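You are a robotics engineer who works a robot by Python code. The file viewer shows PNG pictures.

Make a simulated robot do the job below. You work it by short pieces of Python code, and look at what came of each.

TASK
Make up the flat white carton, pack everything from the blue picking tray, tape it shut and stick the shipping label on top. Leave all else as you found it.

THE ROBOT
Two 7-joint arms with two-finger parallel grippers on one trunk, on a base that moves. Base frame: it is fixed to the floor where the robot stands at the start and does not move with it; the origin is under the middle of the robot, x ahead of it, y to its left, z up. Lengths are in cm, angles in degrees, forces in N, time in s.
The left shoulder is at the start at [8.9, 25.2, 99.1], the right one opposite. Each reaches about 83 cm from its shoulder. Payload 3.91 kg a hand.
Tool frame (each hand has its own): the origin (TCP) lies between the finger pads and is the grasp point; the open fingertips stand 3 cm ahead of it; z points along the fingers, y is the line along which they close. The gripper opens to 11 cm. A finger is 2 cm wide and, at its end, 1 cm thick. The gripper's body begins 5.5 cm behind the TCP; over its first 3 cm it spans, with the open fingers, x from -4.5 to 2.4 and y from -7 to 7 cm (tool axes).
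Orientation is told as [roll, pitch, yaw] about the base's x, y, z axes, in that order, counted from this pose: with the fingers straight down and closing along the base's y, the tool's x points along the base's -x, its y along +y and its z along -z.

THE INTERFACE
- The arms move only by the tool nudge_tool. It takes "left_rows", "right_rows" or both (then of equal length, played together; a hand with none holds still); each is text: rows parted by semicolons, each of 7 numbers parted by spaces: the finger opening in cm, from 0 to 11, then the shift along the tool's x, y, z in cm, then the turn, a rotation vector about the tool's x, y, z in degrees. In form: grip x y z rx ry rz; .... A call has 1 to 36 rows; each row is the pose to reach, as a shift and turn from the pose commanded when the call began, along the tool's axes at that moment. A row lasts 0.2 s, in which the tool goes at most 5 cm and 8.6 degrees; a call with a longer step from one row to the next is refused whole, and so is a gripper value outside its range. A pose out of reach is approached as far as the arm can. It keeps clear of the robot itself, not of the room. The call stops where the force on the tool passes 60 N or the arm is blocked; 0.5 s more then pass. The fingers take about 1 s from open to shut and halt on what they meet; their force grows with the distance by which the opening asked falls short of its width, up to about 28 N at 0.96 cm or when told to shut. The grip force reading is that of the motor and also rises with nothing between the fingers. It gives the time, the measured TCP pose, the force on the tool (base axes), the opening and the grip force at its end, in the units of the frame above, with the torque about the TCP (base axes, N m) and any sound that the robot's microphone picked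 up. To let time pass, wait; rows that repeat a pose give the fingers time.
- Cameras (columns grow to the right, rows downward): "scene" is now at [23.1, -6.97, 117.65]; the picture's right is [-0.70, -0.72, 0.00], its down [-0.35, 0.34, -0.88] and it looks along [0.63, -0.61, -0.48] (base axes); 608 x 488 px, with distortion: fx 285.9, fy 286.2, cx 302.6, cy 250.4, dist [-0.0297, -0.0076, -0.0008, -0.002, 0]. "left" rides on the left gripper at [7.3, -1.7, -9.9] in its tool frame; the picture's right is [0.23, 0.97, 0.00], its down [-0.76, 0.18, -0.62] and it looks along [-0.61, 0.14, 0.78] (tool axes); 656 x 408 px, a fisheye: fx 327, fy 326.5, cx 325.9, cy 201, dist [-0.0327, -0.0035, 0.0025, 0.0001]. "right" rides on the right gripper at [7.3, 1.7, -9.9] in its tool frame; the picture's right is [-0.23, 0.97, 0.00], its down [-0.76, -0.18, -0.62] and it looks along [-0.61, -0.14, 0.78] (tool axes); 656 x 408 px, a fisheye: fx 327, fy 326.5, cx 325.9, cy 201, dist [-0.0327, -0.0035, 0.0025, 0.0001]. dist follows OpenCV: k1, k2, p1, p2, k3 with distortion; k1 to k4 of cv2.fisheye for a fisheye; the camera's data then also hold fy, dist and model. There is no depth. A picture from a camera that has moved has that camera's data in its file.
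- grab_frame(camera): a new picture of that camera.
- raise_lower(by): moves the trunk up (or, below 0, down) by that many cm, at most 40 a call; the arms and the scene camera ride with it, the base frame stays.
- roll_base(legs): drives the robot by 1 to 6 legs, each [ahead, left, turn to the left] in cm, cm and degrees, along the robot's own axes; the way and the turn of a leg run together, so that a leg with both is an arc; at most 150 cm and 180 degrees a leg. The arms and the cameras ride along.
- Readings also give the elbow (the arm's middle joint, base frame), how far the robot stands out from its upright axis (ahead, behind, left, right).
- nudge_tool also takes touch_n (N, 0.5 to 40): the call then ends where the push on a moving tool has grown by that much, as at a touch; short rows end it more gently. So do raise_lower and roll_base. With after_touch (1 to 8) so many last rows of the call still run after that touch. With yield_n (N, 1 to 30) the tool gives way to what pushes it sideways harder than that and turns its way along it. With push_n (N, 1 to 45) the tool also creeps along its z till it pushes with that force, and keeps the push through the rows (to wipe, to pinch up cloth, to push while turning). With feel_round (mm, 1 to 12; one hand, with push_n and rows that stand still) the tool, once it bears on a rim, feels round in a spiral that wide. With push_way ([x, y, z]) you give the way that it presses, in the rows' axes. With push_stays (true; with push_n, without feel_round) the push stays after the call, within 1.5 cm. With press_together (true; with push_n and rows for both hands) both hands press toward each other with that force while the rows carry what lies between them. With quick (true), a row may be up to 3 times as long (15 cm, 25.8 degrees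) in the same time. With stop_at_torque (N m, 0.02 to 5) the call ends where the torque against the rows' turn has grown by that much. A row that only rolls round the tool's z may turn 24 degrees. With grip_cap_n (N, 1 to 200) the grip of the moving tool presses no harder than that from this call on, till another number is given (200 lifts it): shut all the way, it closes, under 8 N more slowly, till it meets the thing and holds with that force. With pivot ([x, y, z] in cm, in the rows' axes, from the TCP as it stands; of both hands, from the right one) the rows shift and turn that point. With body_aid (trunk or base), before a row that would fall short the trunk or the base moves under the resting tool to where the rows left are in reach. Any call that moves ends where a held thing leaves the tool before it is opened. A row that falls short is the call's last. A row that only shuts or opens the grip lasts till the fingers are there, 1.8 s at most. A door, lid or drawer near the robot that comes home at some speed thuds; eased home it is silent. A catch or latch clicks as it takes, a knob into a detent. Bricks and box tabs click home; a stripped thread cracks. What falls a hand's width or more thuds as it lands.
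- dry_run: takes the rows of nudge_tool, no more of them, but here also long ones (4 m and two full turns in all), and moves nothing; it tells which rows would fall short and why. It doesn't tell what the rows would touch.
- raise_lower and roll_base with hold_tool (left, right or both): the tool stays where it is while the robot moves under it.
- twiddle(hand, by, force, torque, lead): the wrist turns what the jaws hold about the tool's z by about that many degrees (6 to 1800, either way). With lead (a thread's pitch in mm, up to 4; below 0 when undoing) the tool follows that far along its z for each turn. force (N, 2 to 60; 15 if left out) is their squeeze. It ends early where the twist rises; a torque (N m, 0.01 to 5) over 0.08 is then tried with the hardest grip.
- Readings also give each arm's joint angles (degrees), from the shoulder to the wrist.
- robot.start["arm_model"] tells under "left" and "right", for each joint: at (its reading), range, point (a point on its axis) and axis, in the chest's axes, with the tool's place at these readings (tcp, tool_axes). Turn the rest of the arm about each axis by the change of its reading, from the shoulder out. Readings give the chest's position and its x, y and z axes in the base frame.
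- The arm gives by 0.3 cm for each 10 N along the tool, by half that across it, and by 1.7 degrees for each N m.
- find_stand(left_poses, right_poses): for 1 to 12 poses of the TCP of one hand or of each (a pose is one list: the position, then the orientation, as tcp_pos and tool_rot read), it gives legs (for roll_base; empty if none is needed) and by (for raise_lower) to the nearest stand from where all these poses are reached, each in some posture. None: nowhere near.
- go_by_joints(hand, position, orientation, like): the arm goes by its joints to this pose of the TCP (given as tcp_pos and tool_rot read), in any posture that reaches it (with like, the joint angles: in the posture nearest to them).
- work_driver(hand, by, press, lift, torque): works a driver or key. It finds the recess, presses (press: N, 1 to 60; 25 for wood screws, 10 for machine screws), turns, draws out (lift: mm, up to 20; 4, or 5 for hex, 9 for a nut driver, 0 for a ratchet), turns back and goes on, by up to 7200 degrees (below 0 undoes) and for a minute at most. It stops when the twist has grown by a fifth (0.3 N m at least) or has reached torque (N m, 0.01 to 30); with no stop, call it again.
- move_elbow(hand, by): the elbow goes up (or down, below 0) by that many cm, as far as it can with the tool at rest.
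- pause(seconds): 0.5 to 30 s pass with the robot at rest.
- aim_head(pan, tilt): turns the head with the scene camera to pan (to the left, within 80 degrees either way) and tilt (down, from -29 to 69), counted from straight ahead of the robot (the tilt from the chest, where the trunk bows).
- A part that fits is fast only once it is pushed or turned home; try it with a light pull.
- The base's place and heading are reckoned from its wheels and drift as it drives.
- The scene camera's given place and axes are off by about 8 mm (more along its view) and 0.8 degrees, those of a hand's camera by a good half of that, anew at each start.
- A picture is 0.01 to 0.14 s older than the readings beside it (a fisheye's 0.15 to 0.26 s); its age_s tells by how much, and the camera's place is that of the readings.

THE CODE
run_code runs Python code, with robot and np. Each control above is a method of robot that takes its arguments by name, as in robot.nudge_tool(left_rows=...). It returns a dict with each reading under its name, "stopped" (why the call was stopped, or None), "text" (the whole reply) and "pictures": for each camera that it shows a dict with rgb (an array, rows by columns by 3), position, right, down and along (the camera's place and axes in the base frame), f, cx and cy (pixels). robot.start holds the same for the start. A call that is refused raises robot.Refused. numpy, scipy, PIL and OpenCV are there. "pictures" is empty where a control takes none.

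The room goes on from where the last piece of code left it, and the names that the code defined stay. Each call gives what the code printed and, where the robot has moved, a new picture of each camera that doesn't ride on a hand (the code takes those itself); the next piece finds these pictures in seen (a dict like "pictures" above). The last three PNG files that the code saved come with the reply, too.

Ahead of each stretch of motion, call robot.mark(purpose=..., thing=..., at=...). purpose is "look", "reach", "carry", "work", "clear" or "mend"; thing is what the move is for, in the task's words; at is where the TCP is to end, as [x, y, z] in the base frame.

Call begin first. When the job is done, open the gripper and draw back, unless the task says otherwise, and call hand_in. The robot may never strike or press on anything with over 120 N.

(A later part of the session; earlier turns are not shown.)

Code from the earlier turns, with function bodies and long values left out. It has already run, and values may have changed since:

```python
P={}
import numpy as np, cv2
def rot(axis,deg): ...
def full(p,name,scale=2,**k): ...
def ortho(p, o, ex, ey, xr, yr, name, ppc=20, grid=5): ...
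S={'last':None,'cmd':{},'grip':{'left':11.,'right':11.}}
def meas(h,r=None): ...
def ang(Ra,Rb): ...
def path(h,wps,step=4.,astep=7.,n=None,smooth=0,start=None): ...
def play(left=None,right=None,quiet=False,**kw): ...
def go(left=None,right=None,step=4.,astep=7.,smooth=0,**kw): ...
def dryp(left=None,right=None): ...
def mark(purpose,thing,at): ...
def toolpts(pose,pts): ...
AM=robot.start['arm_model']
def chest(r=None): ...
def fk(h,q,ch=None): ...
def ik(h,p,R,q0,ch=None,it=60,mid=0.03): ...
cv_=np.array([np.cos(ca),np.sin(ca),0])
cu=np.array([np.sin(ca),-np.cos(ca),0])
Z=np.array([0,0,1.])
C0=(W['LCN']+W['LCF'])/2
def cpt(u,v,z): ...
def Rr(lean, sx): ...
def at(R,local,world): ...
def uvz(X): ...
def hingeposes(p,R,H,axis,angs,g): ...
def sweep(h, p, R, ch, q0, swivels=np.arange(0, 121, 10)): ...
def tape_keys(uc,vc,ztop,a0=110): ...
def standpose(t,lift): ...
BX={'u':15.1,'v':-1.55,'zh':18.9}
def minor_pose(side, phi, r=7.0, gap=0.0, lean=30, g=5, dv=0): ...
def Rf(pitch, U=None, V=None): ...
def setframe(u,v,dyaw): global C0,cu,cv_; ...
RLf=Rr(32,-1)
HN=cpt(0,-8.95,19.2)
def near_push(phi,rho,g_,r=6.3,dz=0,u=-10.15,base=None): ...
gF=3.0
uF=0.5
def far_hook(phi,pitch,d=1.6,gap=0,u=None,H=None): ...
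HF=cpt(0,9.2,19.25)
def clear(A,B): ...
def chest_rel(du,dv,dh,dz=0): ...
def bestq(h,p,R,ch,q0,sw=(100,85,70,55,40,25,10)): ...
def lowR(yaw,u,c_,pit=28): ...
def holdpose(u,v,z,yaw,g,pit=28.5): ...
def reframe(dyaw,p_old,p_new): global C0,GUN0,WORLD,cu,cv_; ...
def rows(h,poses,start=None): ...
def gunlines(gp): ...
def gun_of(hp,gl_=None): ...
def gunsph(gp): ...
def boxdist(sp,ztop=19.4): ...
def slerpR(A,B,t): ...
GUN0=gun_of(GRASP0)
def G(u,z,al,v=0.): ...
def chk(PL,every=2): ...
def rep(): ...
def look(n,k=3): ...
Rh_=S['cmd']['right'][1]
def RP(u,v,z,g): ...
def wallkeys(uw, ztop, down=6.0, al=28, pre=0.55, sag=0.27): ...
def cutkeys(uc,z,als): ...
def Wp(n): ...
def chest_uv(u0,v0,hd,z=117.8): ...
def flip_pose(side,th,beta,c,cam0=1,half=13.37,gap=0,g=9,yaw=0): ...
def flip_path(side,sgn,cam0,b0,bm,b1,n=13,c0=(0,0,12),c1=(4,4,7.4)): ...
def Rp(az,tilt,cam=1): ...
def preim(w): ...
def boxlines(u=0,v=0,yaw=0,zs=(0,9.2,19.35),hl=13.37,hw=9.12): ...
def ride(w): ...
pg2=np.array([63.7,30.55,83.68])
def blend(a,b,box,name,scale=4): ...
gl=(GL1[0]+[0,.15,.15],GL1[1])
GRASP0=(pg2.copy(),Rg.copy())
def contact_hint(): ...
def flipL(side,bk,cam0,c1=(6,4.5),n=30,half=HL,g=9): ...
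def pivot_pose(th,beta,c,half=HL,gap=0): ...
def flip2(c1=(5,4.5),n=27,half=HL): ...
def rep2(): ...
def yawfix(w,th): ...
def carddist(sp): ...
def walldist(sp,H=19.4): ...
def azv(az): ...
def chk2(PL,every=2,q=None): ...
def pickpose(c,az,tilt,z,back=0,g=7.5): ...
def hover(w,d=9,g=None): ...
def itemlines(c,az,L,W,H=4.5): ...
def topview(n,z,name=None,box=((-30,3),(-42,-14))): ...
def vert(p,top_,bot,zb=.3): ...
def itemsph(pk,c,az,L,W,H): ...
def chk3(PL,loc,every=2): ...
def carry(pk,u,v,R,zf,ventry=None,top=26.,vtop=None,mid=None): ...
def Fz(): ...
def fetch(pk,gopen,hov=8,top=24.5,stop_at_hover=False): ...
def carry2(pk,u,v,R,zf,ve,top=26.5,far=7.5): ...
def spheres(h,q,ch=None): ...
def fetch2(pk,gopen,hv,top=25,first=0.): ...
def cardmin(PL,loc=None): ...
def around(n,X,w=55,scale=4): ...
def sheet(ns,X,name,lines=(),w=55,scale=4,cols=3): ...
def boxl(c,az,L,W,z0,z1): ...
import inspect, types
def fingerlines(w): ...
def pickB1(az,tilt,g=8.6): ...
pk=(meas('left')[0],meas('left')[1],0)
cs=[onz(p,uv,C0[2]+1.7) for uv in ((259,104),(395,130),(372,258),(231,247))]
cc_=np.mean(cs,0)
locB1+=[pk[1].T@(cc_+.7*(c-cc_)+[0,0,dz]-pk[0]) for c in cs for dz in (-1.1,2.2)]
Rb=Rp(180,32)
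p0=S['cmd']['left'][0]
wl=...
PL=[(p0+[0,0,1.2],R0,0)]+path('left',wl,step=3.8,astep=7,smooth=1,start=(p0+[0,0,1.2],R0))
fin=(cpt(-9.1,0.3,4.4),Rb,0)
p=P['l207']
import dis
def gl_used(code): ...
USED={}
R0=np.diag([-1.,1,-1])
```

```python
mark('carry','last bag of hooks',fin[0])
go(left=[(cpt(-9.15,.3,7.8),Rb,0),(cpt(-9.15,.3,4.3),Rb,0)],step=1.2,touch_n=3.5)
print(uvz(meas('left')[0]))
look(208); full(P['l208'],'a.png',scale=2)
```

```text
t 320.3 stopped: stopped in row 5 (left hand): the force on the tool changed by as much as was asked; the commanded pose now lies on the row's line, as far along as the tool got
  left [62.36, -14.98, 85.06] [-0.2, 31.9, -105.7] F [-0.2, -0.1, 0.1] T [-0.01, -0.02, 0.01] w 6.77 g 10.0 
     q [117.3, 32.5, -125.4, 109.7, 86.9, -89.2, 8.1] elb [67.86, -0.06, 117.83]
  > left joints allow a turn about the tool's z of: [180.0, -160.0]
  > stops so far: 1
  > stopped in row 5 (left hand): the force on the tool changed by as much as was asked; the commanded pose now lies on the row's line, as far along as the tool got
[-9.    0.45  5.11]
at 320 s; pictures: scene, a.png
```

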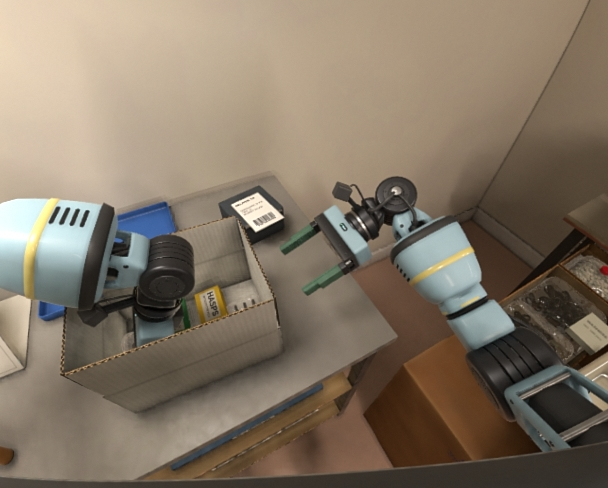

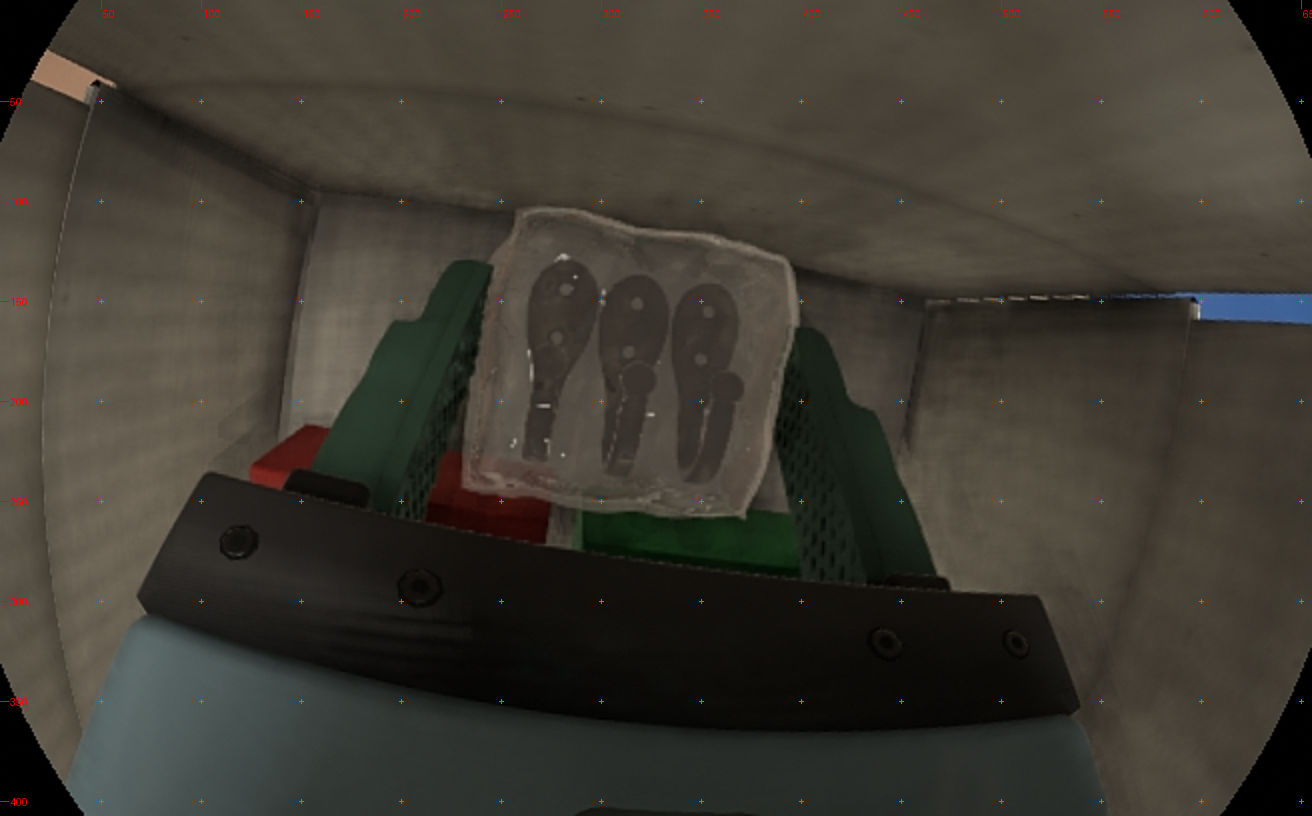

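```python
S['cmd']['left']=(meas('left')[0],Rb)
UVZ=np.array([cu,cv_,Z])
def desc(w): 
    return 'tcp %s  x %s y %s z %s g %s'%(uvz(w[0]).round(1),(UVZ@w[1][:,0]).round(2),(UVZ@w[1][:,1]).round(2),(UVZ@w[1][:,2]).round(2),w[2] if len(w)>2 else '')
print(BX,uvz(HN),uvz(HF),gF,uF)
```

```text
{'u': 15.1, 'v': -1.55, 'zh': 18.9} [ -4.65 -13.72  19.2 ] [-4.86  4.43 19.25] 3.0 0.5
at 320 s; pictures: none, as the robot has not moved
```

```python
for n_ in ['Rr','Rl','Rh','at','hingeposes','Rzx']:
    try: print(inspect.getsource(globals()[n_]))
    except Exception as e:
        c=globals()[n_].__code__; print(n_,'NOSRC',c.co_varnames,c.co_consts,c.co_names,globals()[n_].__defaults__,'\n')
print('RLf',desc((C0,RLf))); print('Rh_',desc((C0,Rh_)))
for h_ in ('left','right'): print(h_,AM[h_]['range'])
print('gl',gl); print('GUN0',uvz(GUN0[0])); print('GRASP0',desc(GRASP0)); print('pg2',uvz(pg2))
print(sorted([k for k in P if k[0]=='s'],key=lambda k:int(''.join(c for c in k if c.isdigit()) or 0)))
```

```text
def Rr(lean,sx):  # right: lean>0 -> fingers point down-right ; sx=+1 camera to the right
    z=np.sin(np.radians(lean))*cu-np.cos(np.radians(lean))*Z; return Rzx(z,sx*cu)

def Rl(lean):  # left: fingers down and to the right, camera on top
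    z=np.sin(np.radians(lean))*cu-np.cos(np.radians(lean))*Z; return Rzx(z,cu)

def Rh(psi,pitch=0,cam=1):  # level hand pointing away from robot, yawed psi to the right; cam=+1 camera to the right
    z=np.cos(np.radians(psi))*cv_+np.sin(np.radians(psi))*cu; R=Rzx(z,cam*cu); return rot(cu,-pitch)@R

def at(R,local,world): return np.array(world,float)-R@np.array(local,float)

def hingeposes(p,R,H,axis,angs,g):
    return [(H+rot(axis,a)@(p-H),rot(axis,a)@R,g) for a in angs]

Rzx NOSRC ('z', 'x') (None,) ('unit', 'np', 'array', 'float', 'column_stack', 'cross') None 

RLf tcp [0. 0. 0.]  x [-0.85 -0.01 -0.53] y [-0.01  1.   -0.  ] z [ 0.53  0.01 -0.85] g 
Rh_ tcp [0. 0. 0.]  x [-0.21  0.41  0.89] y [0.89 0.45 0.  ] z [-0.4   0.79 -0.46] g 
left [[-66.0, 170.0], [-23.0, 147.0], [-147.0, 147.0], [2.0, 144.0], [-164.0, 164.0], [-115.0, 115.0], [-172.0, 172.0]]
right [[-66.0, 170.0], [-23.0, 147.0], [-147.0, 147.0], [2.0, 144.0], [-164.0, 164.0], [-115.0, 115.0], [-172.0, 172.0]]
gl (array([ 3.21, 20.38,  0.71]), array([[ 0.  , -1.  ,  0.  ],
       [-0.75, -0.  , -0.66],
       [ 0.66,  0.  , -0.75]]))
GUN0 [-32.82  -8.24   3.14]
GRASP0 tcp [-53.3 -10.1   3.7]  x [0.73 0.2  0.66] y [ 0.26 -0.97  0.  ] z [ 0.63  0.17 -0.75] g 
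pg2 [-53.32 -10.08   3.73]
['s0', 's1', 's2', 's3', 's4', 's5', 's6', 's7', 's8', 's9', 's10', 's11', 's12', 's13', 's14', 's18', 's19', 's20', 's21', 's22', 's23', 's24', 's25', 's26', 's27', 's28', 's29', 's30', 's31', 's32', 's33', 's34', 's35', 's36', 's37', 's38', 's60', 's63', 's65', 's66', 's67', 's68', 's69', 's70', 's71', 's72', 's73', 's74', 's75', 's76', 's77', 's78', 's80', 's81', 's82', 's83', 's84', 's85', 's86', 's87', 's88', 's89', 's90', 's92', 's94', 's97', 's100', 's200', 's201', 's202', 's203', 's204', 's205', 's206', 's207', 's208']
at 320 s; pictures: none, as the robot has not moved
```

```python
from PIL import Image, ImageDraw
def contact(ns,name,cols=3,sc=1.0):
    ims=[Image.fromarray(np.clip(P[n]['rgb'],0,255).astype('uint8')) for n in ns]
    w_,h_=int(ims[0].width*sc),int(ims[0].height*sc)
    W_=Image.new('RGB',(w_*cols,h_*int(np.ceil(len(ns)/cols))))
    for i,(n,im) in enumerate(zip(ns,ims)):
        im=im.resize((w_,h_)); ImageDraw.Draw(im).text((4,4),n,fill=(255,0,0)); W_.paste(im,((i%cols)*w_,(i//cols)*h_))
    W_.save(name)
contact(['s22','s23','s24','s25','s26','s27'],'a.png',sc=.9)
contact(['s28','s29','s30','s31','s32','s33'],'b.png',sc=.9)
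contact(['s34','s35','s36','s37','s38','s60'],'c.png',sc=.9)
```

```text
at 320 s; pictures: a.png, b.png, c.png
```

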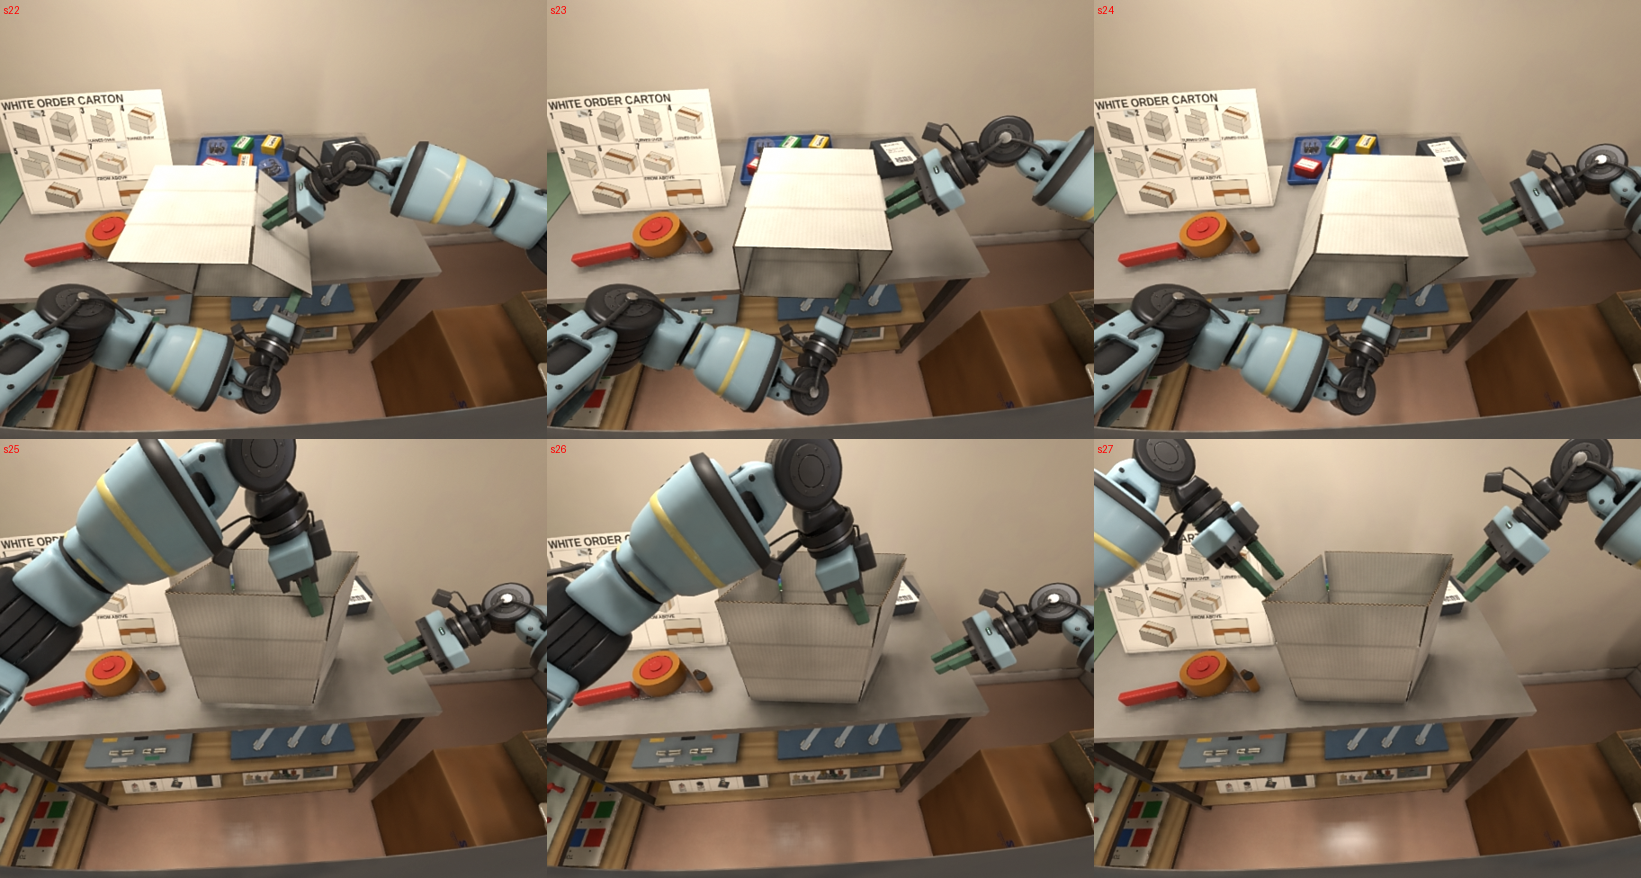

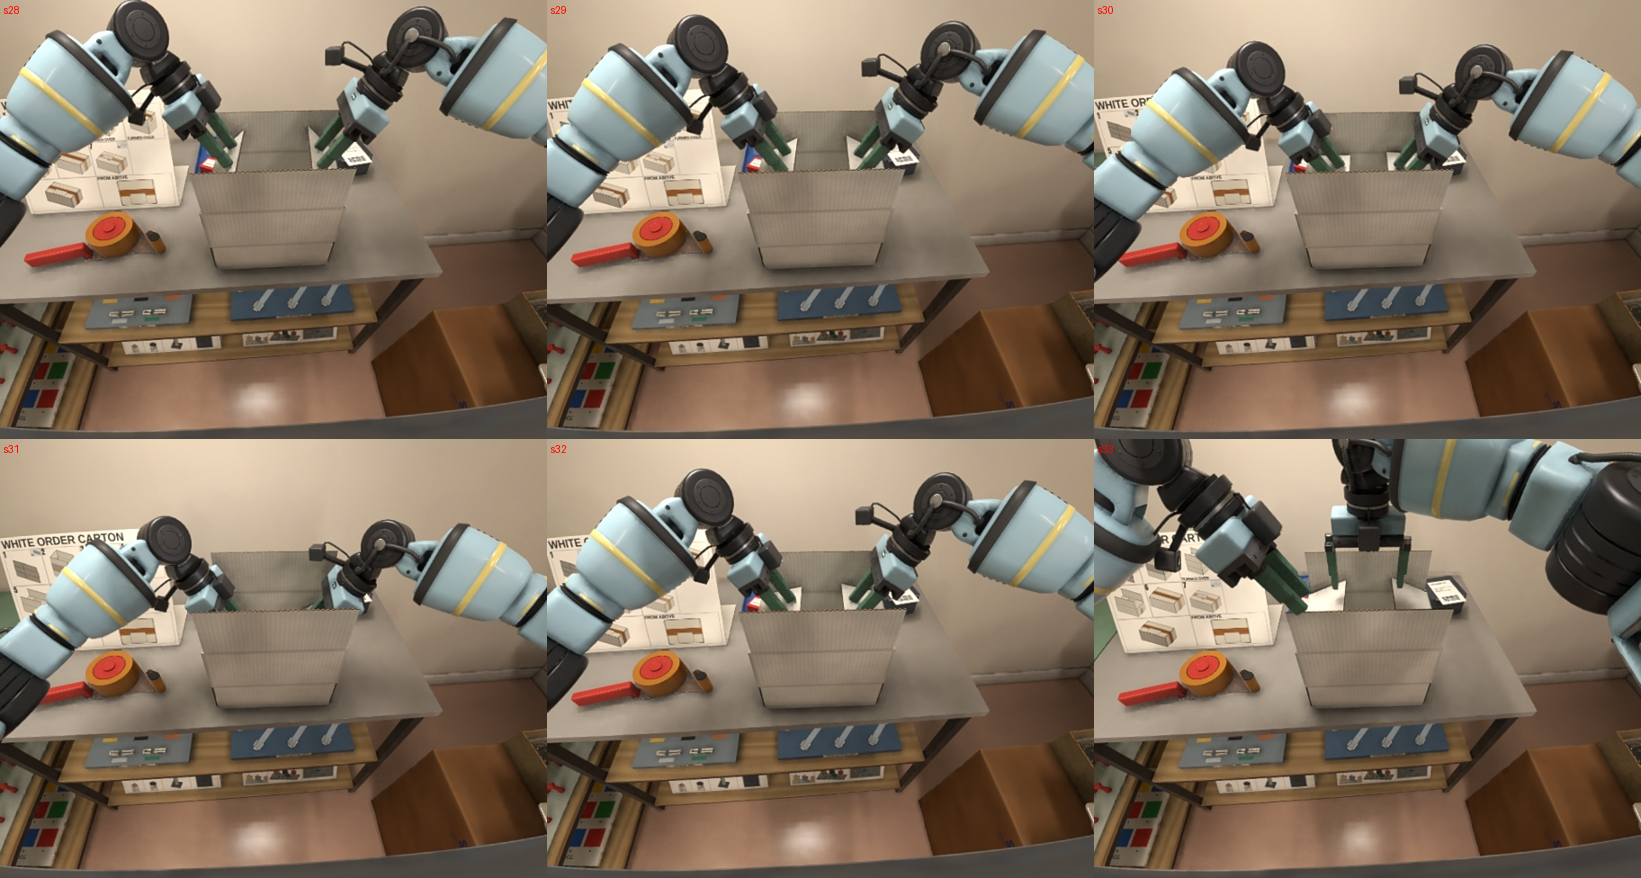

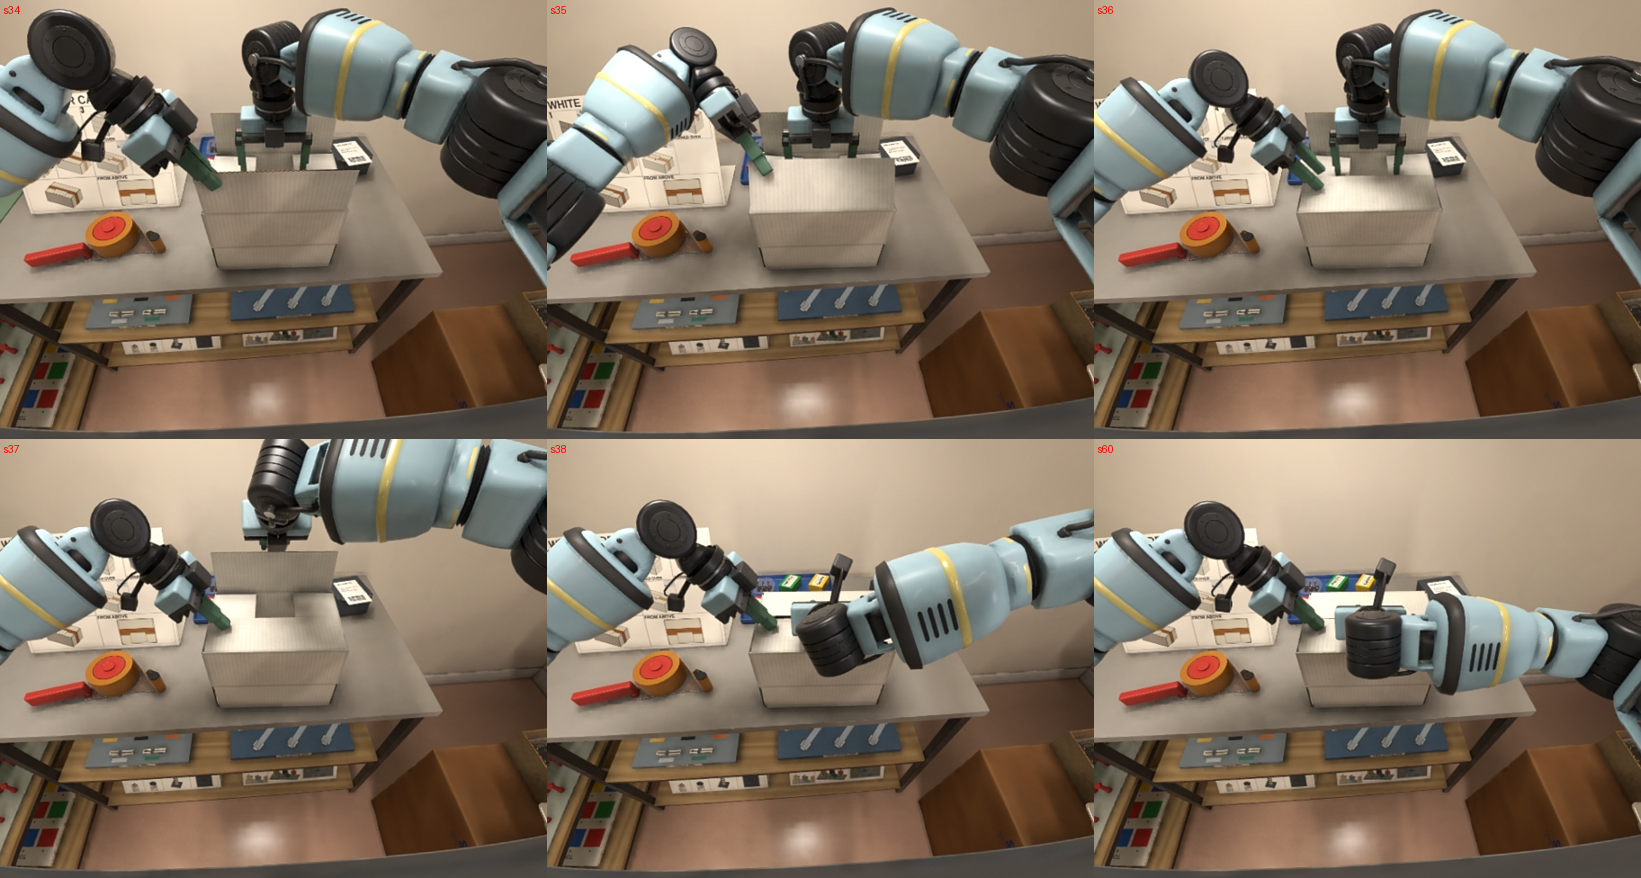

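```python
print(S.keys())
print(P['s70'].keys())
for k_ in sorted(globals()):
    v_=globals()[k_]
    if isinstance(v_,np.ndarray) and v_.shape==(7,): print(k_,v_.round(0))
contact(['s63','s65','s66','s67','s68','s69'],'a.png',sc=.9)
contact(['s70','s71','s72','s73','s74','s75'],'b.png',sc=.9)
contact(['s76','s77','s78','s80','s81','s82'],'c.png',sc=.9)
```

```text
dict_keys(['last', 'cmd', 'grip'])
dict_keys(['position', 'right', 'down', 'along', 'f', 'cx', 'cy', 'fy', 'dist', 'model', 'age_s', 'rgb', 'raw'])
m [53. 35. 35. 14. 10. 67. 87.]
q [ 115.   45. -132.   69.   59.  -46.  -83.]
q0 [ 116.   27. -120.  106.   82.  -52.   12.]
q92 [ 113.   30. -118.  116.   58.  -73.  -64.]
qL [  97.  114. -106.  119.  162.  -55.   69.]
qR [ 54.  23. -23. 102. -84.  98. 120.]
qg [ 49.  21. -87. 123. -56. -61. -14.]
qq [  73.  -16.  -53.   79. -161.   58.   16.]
at 320 s; pictures: a.png, b.png, c.png
```

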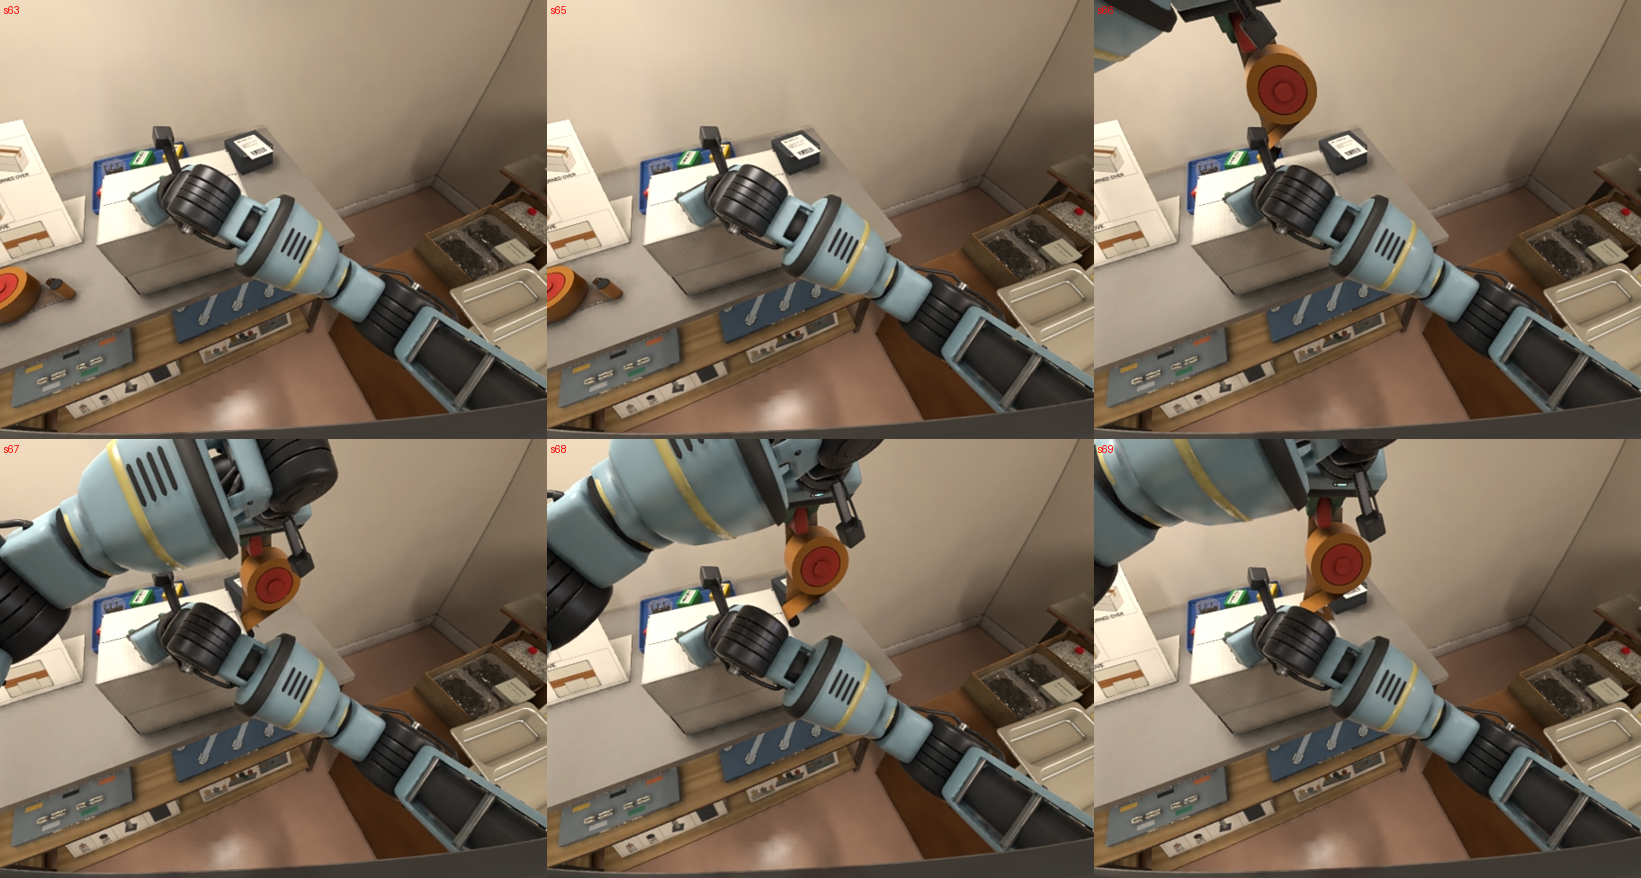

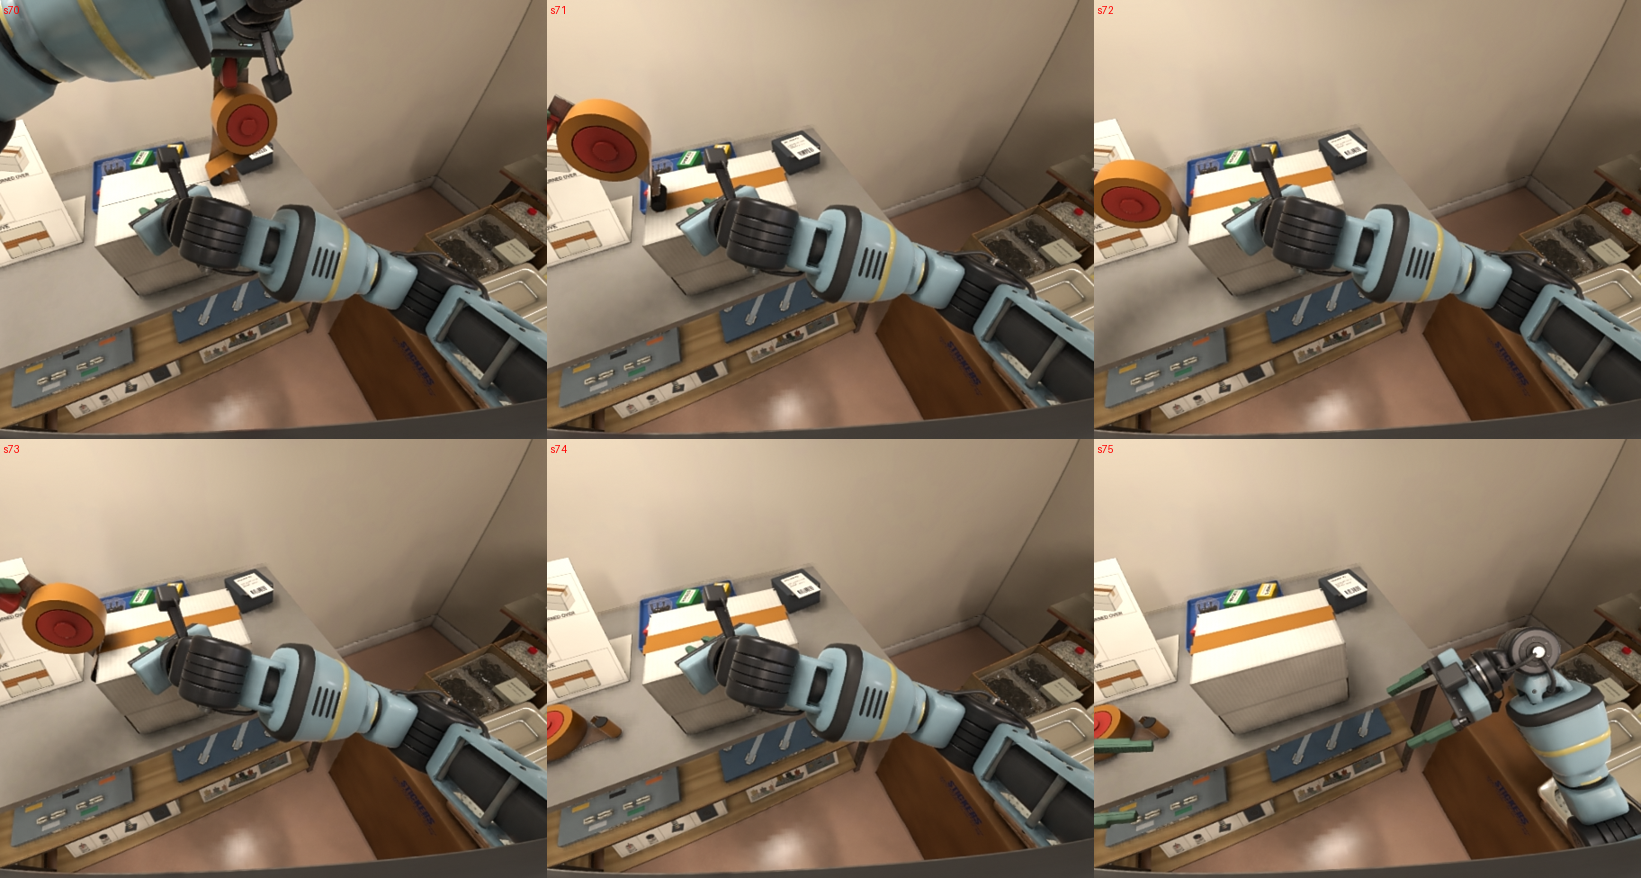

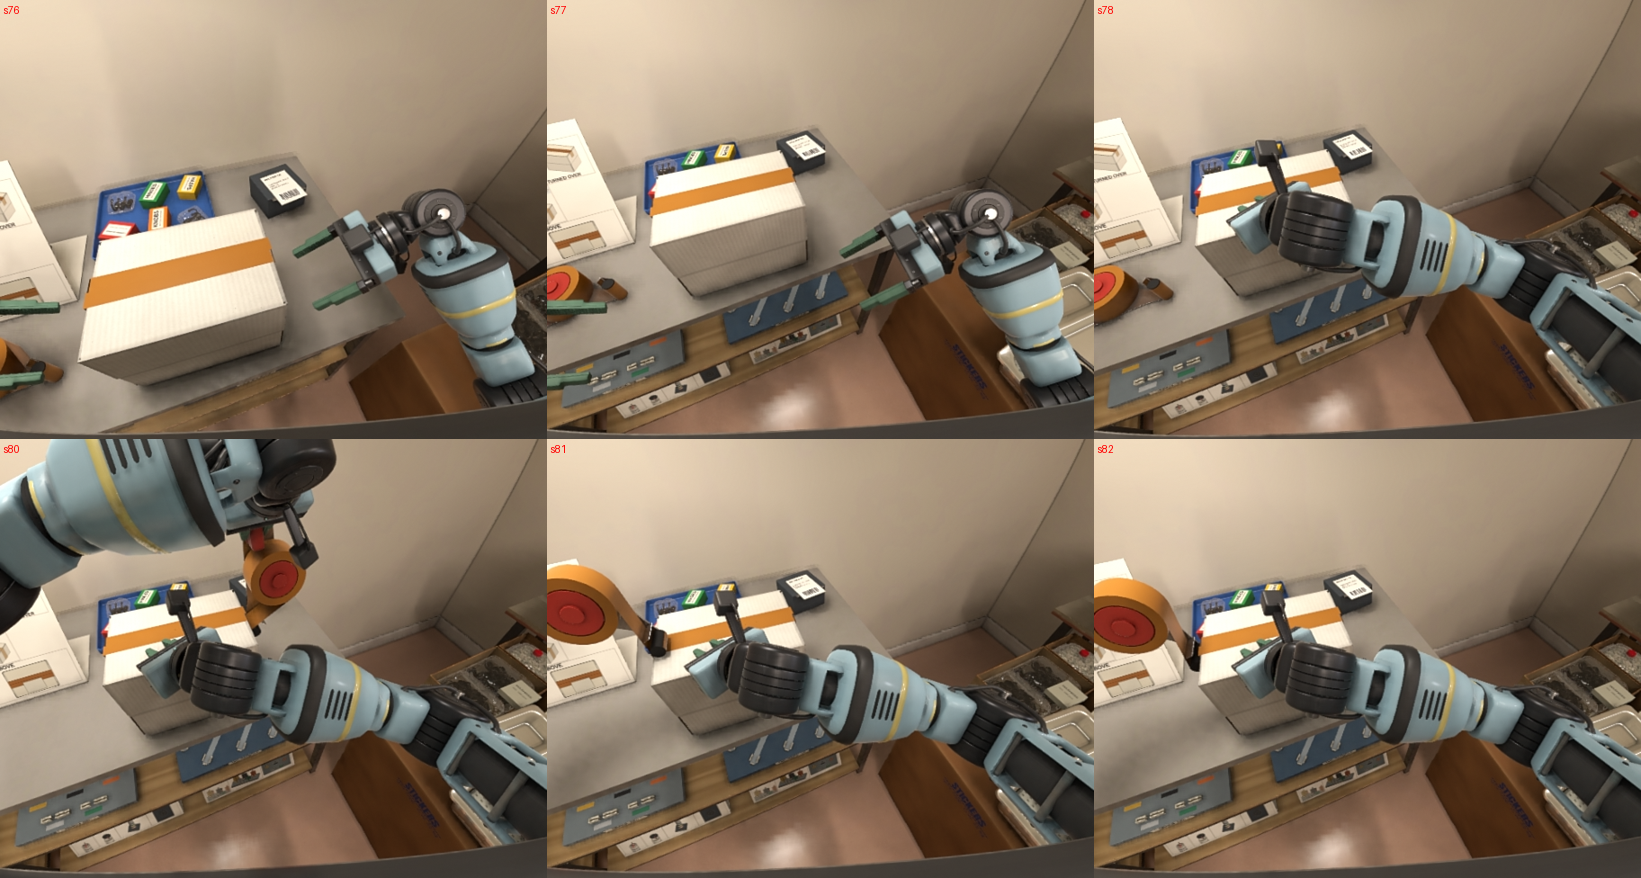

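```python
ZS,ZL,ZTOP=9.9,10.2,10.35
def setH():
    global HN,HF,RLf,Rh_
    HN=cpt(0,-9.0,ZL); HF=cpt(0,9.05,ZL); RLf=Rr(32,-1); Rh_=rot(Z,27)@Rf(28.5)
setH()
def shortL(phi,r=6.5,gap=0,lean=38,g=7.5,v=.9):
    t=np.radians(phi); e=np.sin(t)*cu+np.cos(t)*Z; n=-np.cos(t)*cu+np.sin(t)*Z
    R=Rr(lean,-1); tip=cpt(-13.1,v,ZS)+r*e+(.17+gap+abs(R[:,0]@n))*n
    return (tip-3*R[:,2],R,g)
def shortR(phi,r=7.3,gap=0,v=1.5,g=11):
    t=np.radians(phi); e=-np.sin(t)*cu+np.cos(t)*Z; n=np.cos(t)*cu+np.sin(t)*Z
    R=Rf(90); sy=np.sign(R[:,1]@cu)
    return (at(R,[0,sy*g/2,3],cpt(13.1,v,ZS)+r*e+(.17+gap)*n),R,g)
def nearpinch(g=3.,u=-10.15,r=6.3): return (at(RLf,[1,0,3],HN+u*cu+r*Z),RLf,g)
def seq(wps,h_,start): return path(h_,wps,step=4,astep=7,start=start[:2])
def simtrack(h_,PLs,q,ch):
    out=[]
    for w in PLs:
        q,ep,er=ik(h_,w[0],w[1],q,ch,it=14,mid=0.0); out.append((q.copy(),ep,er))
    return out
def marg(h_,q):
    rg=np.array(AM[h_]['range']); m_=np.minimum(q-rg[:,0],rg[:,1]-q); return int(m_.min()),int(m_.argmin())+1
def tapekeys(zt):
    return [(15.5,zt-4,87),(13.6,zt-4,87),(13.55,zt+.05,90),(12.6,zt+.9,92),(8.4,zt+.95,93),(0,zt+.95,72),(-10,zt+.95,50),(-13,zt+.9,43),(-14.5,zt-.9,33),(-13.6,zt-5.2,30),(-13.8,zt-5.2,52)]
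def simall(u0,v0,hd_,cz,sw=45,verbose=True):
    ch=chest_uv(u0,v0,hd_,cz); 
    def st(nm,h_,wps,q,start):
        PLs=seq(wps,h_,start); o=simtrack(h_,PLs,q,ch)
        if verbose: print('%-10s %s q'%(nm,h_[0]),o[-1][0].round(0).astype(int).tolist(),'err %.1f %.1f'%(max(x[1] for x in o),max(x[2] for x in o)),'marg',min(marg(h_,x[0]) for x in o),'elb',uvz(fk(h_,o[-1][0],ch)[2][3]).round(0))
        return o[-1][0],PLs[-1],o,PLs
    # start from present relative poses
    cur=chest(); 
    def rel(h_):
        p_,R_=S['cmd'][h_]; return (ch[0]+ch[1]@cur[1].T@(p_-cur[0]),ch[1]@cur[1].T@R_,5)
    ql=np.array(S['last']['left_joint angles'],float); qr=np.array(S['last']['right_joint angles'],float)
    ql,wl_,_,_=st('ready','left',[shortL(0,gap=2)],ql,rel('left'))
    qr,wr_,_,_=st('ready','right',[shortR(0,gap=2)],qr,rel('right'))
    ql,wl_,_,_=st('short','left',[shortL(a) for a in (0,30,60,92)],ql,wl_)
    qr,wr_,_,_=st('short','right',[shortR(a) for a in (0,30,60,92)],qr,wr_)
    print('  clear',clear(spheres('left',ql,ch),spheres('right',qr,ch)))
    w=nearpinch(); ql,wl_,_,_=st('pinch','left',[hover(w,4),w],ql,wl_)
    ql,wl_,_,_=st('rot','left',hingeposes(w[0],w[1],HN,-cu,[20,42],0),ql,wl_)
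    print('  clear',clear(spheres('left',ql,ch),spheres('right',qr,ch)))
    ql,wl_,_,_=st('flat','left',[near_push(65,20,3),near_push(90,0,0)],ql,wl_)
    print('  clear',clear(spheres('left',ql,ch),spheres('right',qr,ch)))
    qr,wr_,_,_=st('hook','right',[(cpt(0,3,25),Rf(90),3),far_hook(0,90,gap=1.5)],qr,wr_)
    qr,wr_,_,_=st('far','right',[far_hook(30,80),far_hook(60,55),far_hook(90,28.5)],qr,wr_)
    qr,wr_,_,_=st('hold','right',[holdpose(-3.3,0,ZTOP-.3,27,5)],qr,wr_)
    print('  clear',clear(spheres('left',ql,ch),spheres('right',qr,ch)))
    res=sweep('right',wr_[0],wr_[1],ch,qr,np.arange(100,19,-10))
    print([(int(s),q.round(0).astype(int)[[1,4,5]].tolist()) for s,q,c in res if c<1e-4])
    qh=[q for s,q,c in res if c<1e-5 and q[4]>-162 and q[1]>-18]; qh=qh[-1] if qh else qr
    print('  hold q',qh.round(0),'elb',uvz(fk('right',qh,ch)[2][3]).round(0))
    SR=spheres('right',qh,ch)
    g0=(GRASP0[0],GRASP0[1],5)
    ql,wl_,_,_=st('gun','left',[(cpt(-30,-8,22),slerpR(RLf,g0[1],.5),5),hover(g0,8),g0],ql,wl_)
    ql,wl_,_,_=st('lift','left',[(g0[0]+[0,0,8],g0[1],0),G(-22,ZTOP+8,45),G(0,ZTOP+14,75),G(16,ZTOP+6,87)],ql,wl_)
    for k in tapekeys(ZTOP):
        PLs=seq([G(*k)],'left',wl_); o=simtrack('left',PLs,ql,ch); ql=o[-1][0]; wl_=PLs[-1]
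        print('   ',k[0],k[2],ql.round(0).astype(int).tolist(),'%.1f'%o[-1][1],marg('left',ql),'clear %.1f %s %s'%clear(spheres('left',ql,ch)+gunsph(gun_of(wl_)),SR),'card %.0f'%carddist(spheres('left',ql,ch)+gunsph(gun_of(wl_)))[0])
simall(-2.7,-57.7,-33,108.8)
```

```text
ready      l q [136, 73, -99, 103, 123, -67, -47] err 0.0 0.0 marg (23, 3) elb [-50. -22.  31.]
ready      r q [118, -18, -47, 37, -128, 113, 28] err 0.0 0.0 marg (1, 6) elb [ 21. -25.  29.]
short      l q [130, 61, -103, 104, 116, -53, -38] err 0.0 0.0 marg (34, 1) elb [-45. -17.  30.]
short      r q [119, -22, -67, 22, -112, 98, 32] err 8.1 7.3 marg (1, 2) elb [ 18. -26.  29.]
  clear (np.float64(9.9), 'body', 'body')
pinch      l q [143, 70, -101, 125, 113, -64, -20] err 0.0 0.0 marg (19, 4) elb [-49. -21.  33.]
rot        l q [130, 54, -103, 85, 147, -86, -33] err 0.0 0.0 marg (16, 5) elb [-42. -15.  31.]
  clear (np.float64(11.7), 'body', 'body')
flat       l q [136, 66, -106, 113, 111, -58, -31] err 0.0 0.0 marg (20, 5) elb [-47. -19.  32.]
  clear (np.float64(11.6), 'body', 'body')
hook       r q [131, -22, -72, 3, -104, 97, 21] err 16.7 13.4 marg (1, 2) elb [ 18. -26.  35.]
far        r q [169, -22, -146, 96, -139, 26, -171] err 49.2 174.5 marg (1, 1) elb [ 17. -34.  49.]
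hold       r q [165, -22, -146, 101, -163, 34, -171] err 6.4 36.6 marg (1, 1) elb [ 17. -32.  48.]
  clear (np.float64(7.8), 'body', 'body')
[(100, [5, -153, 49]), (90, [6, -154, 52]), (80, [6, -155, 56]), (70, [5, -156, 59]), (60, [4, -158, 62]), (50, [1, -161, 65]), (40, [-2, -163, 67]), (30, [-6, -166, 69]), (20, [-11, -170, 71])]
  hold q [  86.    1.  -66.   99. -161.   65. -321.] elb [ 30. -31.  10.]
gun        l q [169, 128, -120, 89, 96, -99, -171] err 4.6 95.6 marg (1, 1) elb [-54. -45.  13.]
lift       l q [164, -2, -113, 75, 90, -79, -171] err 7.7 126.3 marg (1, 1) elb [-13. -21.  50.]
    15.5 87 [164, -5, -124, 85, 88, -67, -171] 0.1 (1, 7) clear 5.3 body wrist card 45
    13.6 87 [166, -3, -127, 89, 89, -65, -171] 0.1 (1, 7) clear 4.0 body wrist card 44
    13.55 90 [166, -3, -122, 83, 91, -72, -171] 0.2 (1, 7) clear 6.6 roller body card 45
    12.6 92 [165, -3, -120, 81, 91, -75, -171] 0.1 (1, 7) clear 5.6 roller body card 44
    8.4 93 [167, 2, -121, 89, 90, -75, -171] 0.3 (1, 7) clear 2.9 roller body card 40
    0 72 [169, 22, -139, 127, 78, -59, -171] 17.3 (1, 1) clear -2.8 cam wrist card 32
    -10 50 [169, 88, -136, 143, 45, -68, -171] 12.4 (1, 1) clear 7.1 roll body card 20
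    -13 43 [157, 99, -106, 134, 74, -49, -171] 0.4 (1, 7) clear 9.7 roll body card 17
    -14.5 33 [120, 109, -86, 131, 81, -24, -171] 0.5 (1, 7) clear 11.6 roller body card 14
    -13.6 30 [77, 111, -64, 130, -30, -4, -171] 0.0 (1, 7) clear 11.1 roll body card 12
    -13.8 52 [33, 140, -20, 137, -14, -16, -170] 0.0 (1, 7) clear 8.1 roll body card 15
at 320 s; pictures: none, as the robot has not moved
```

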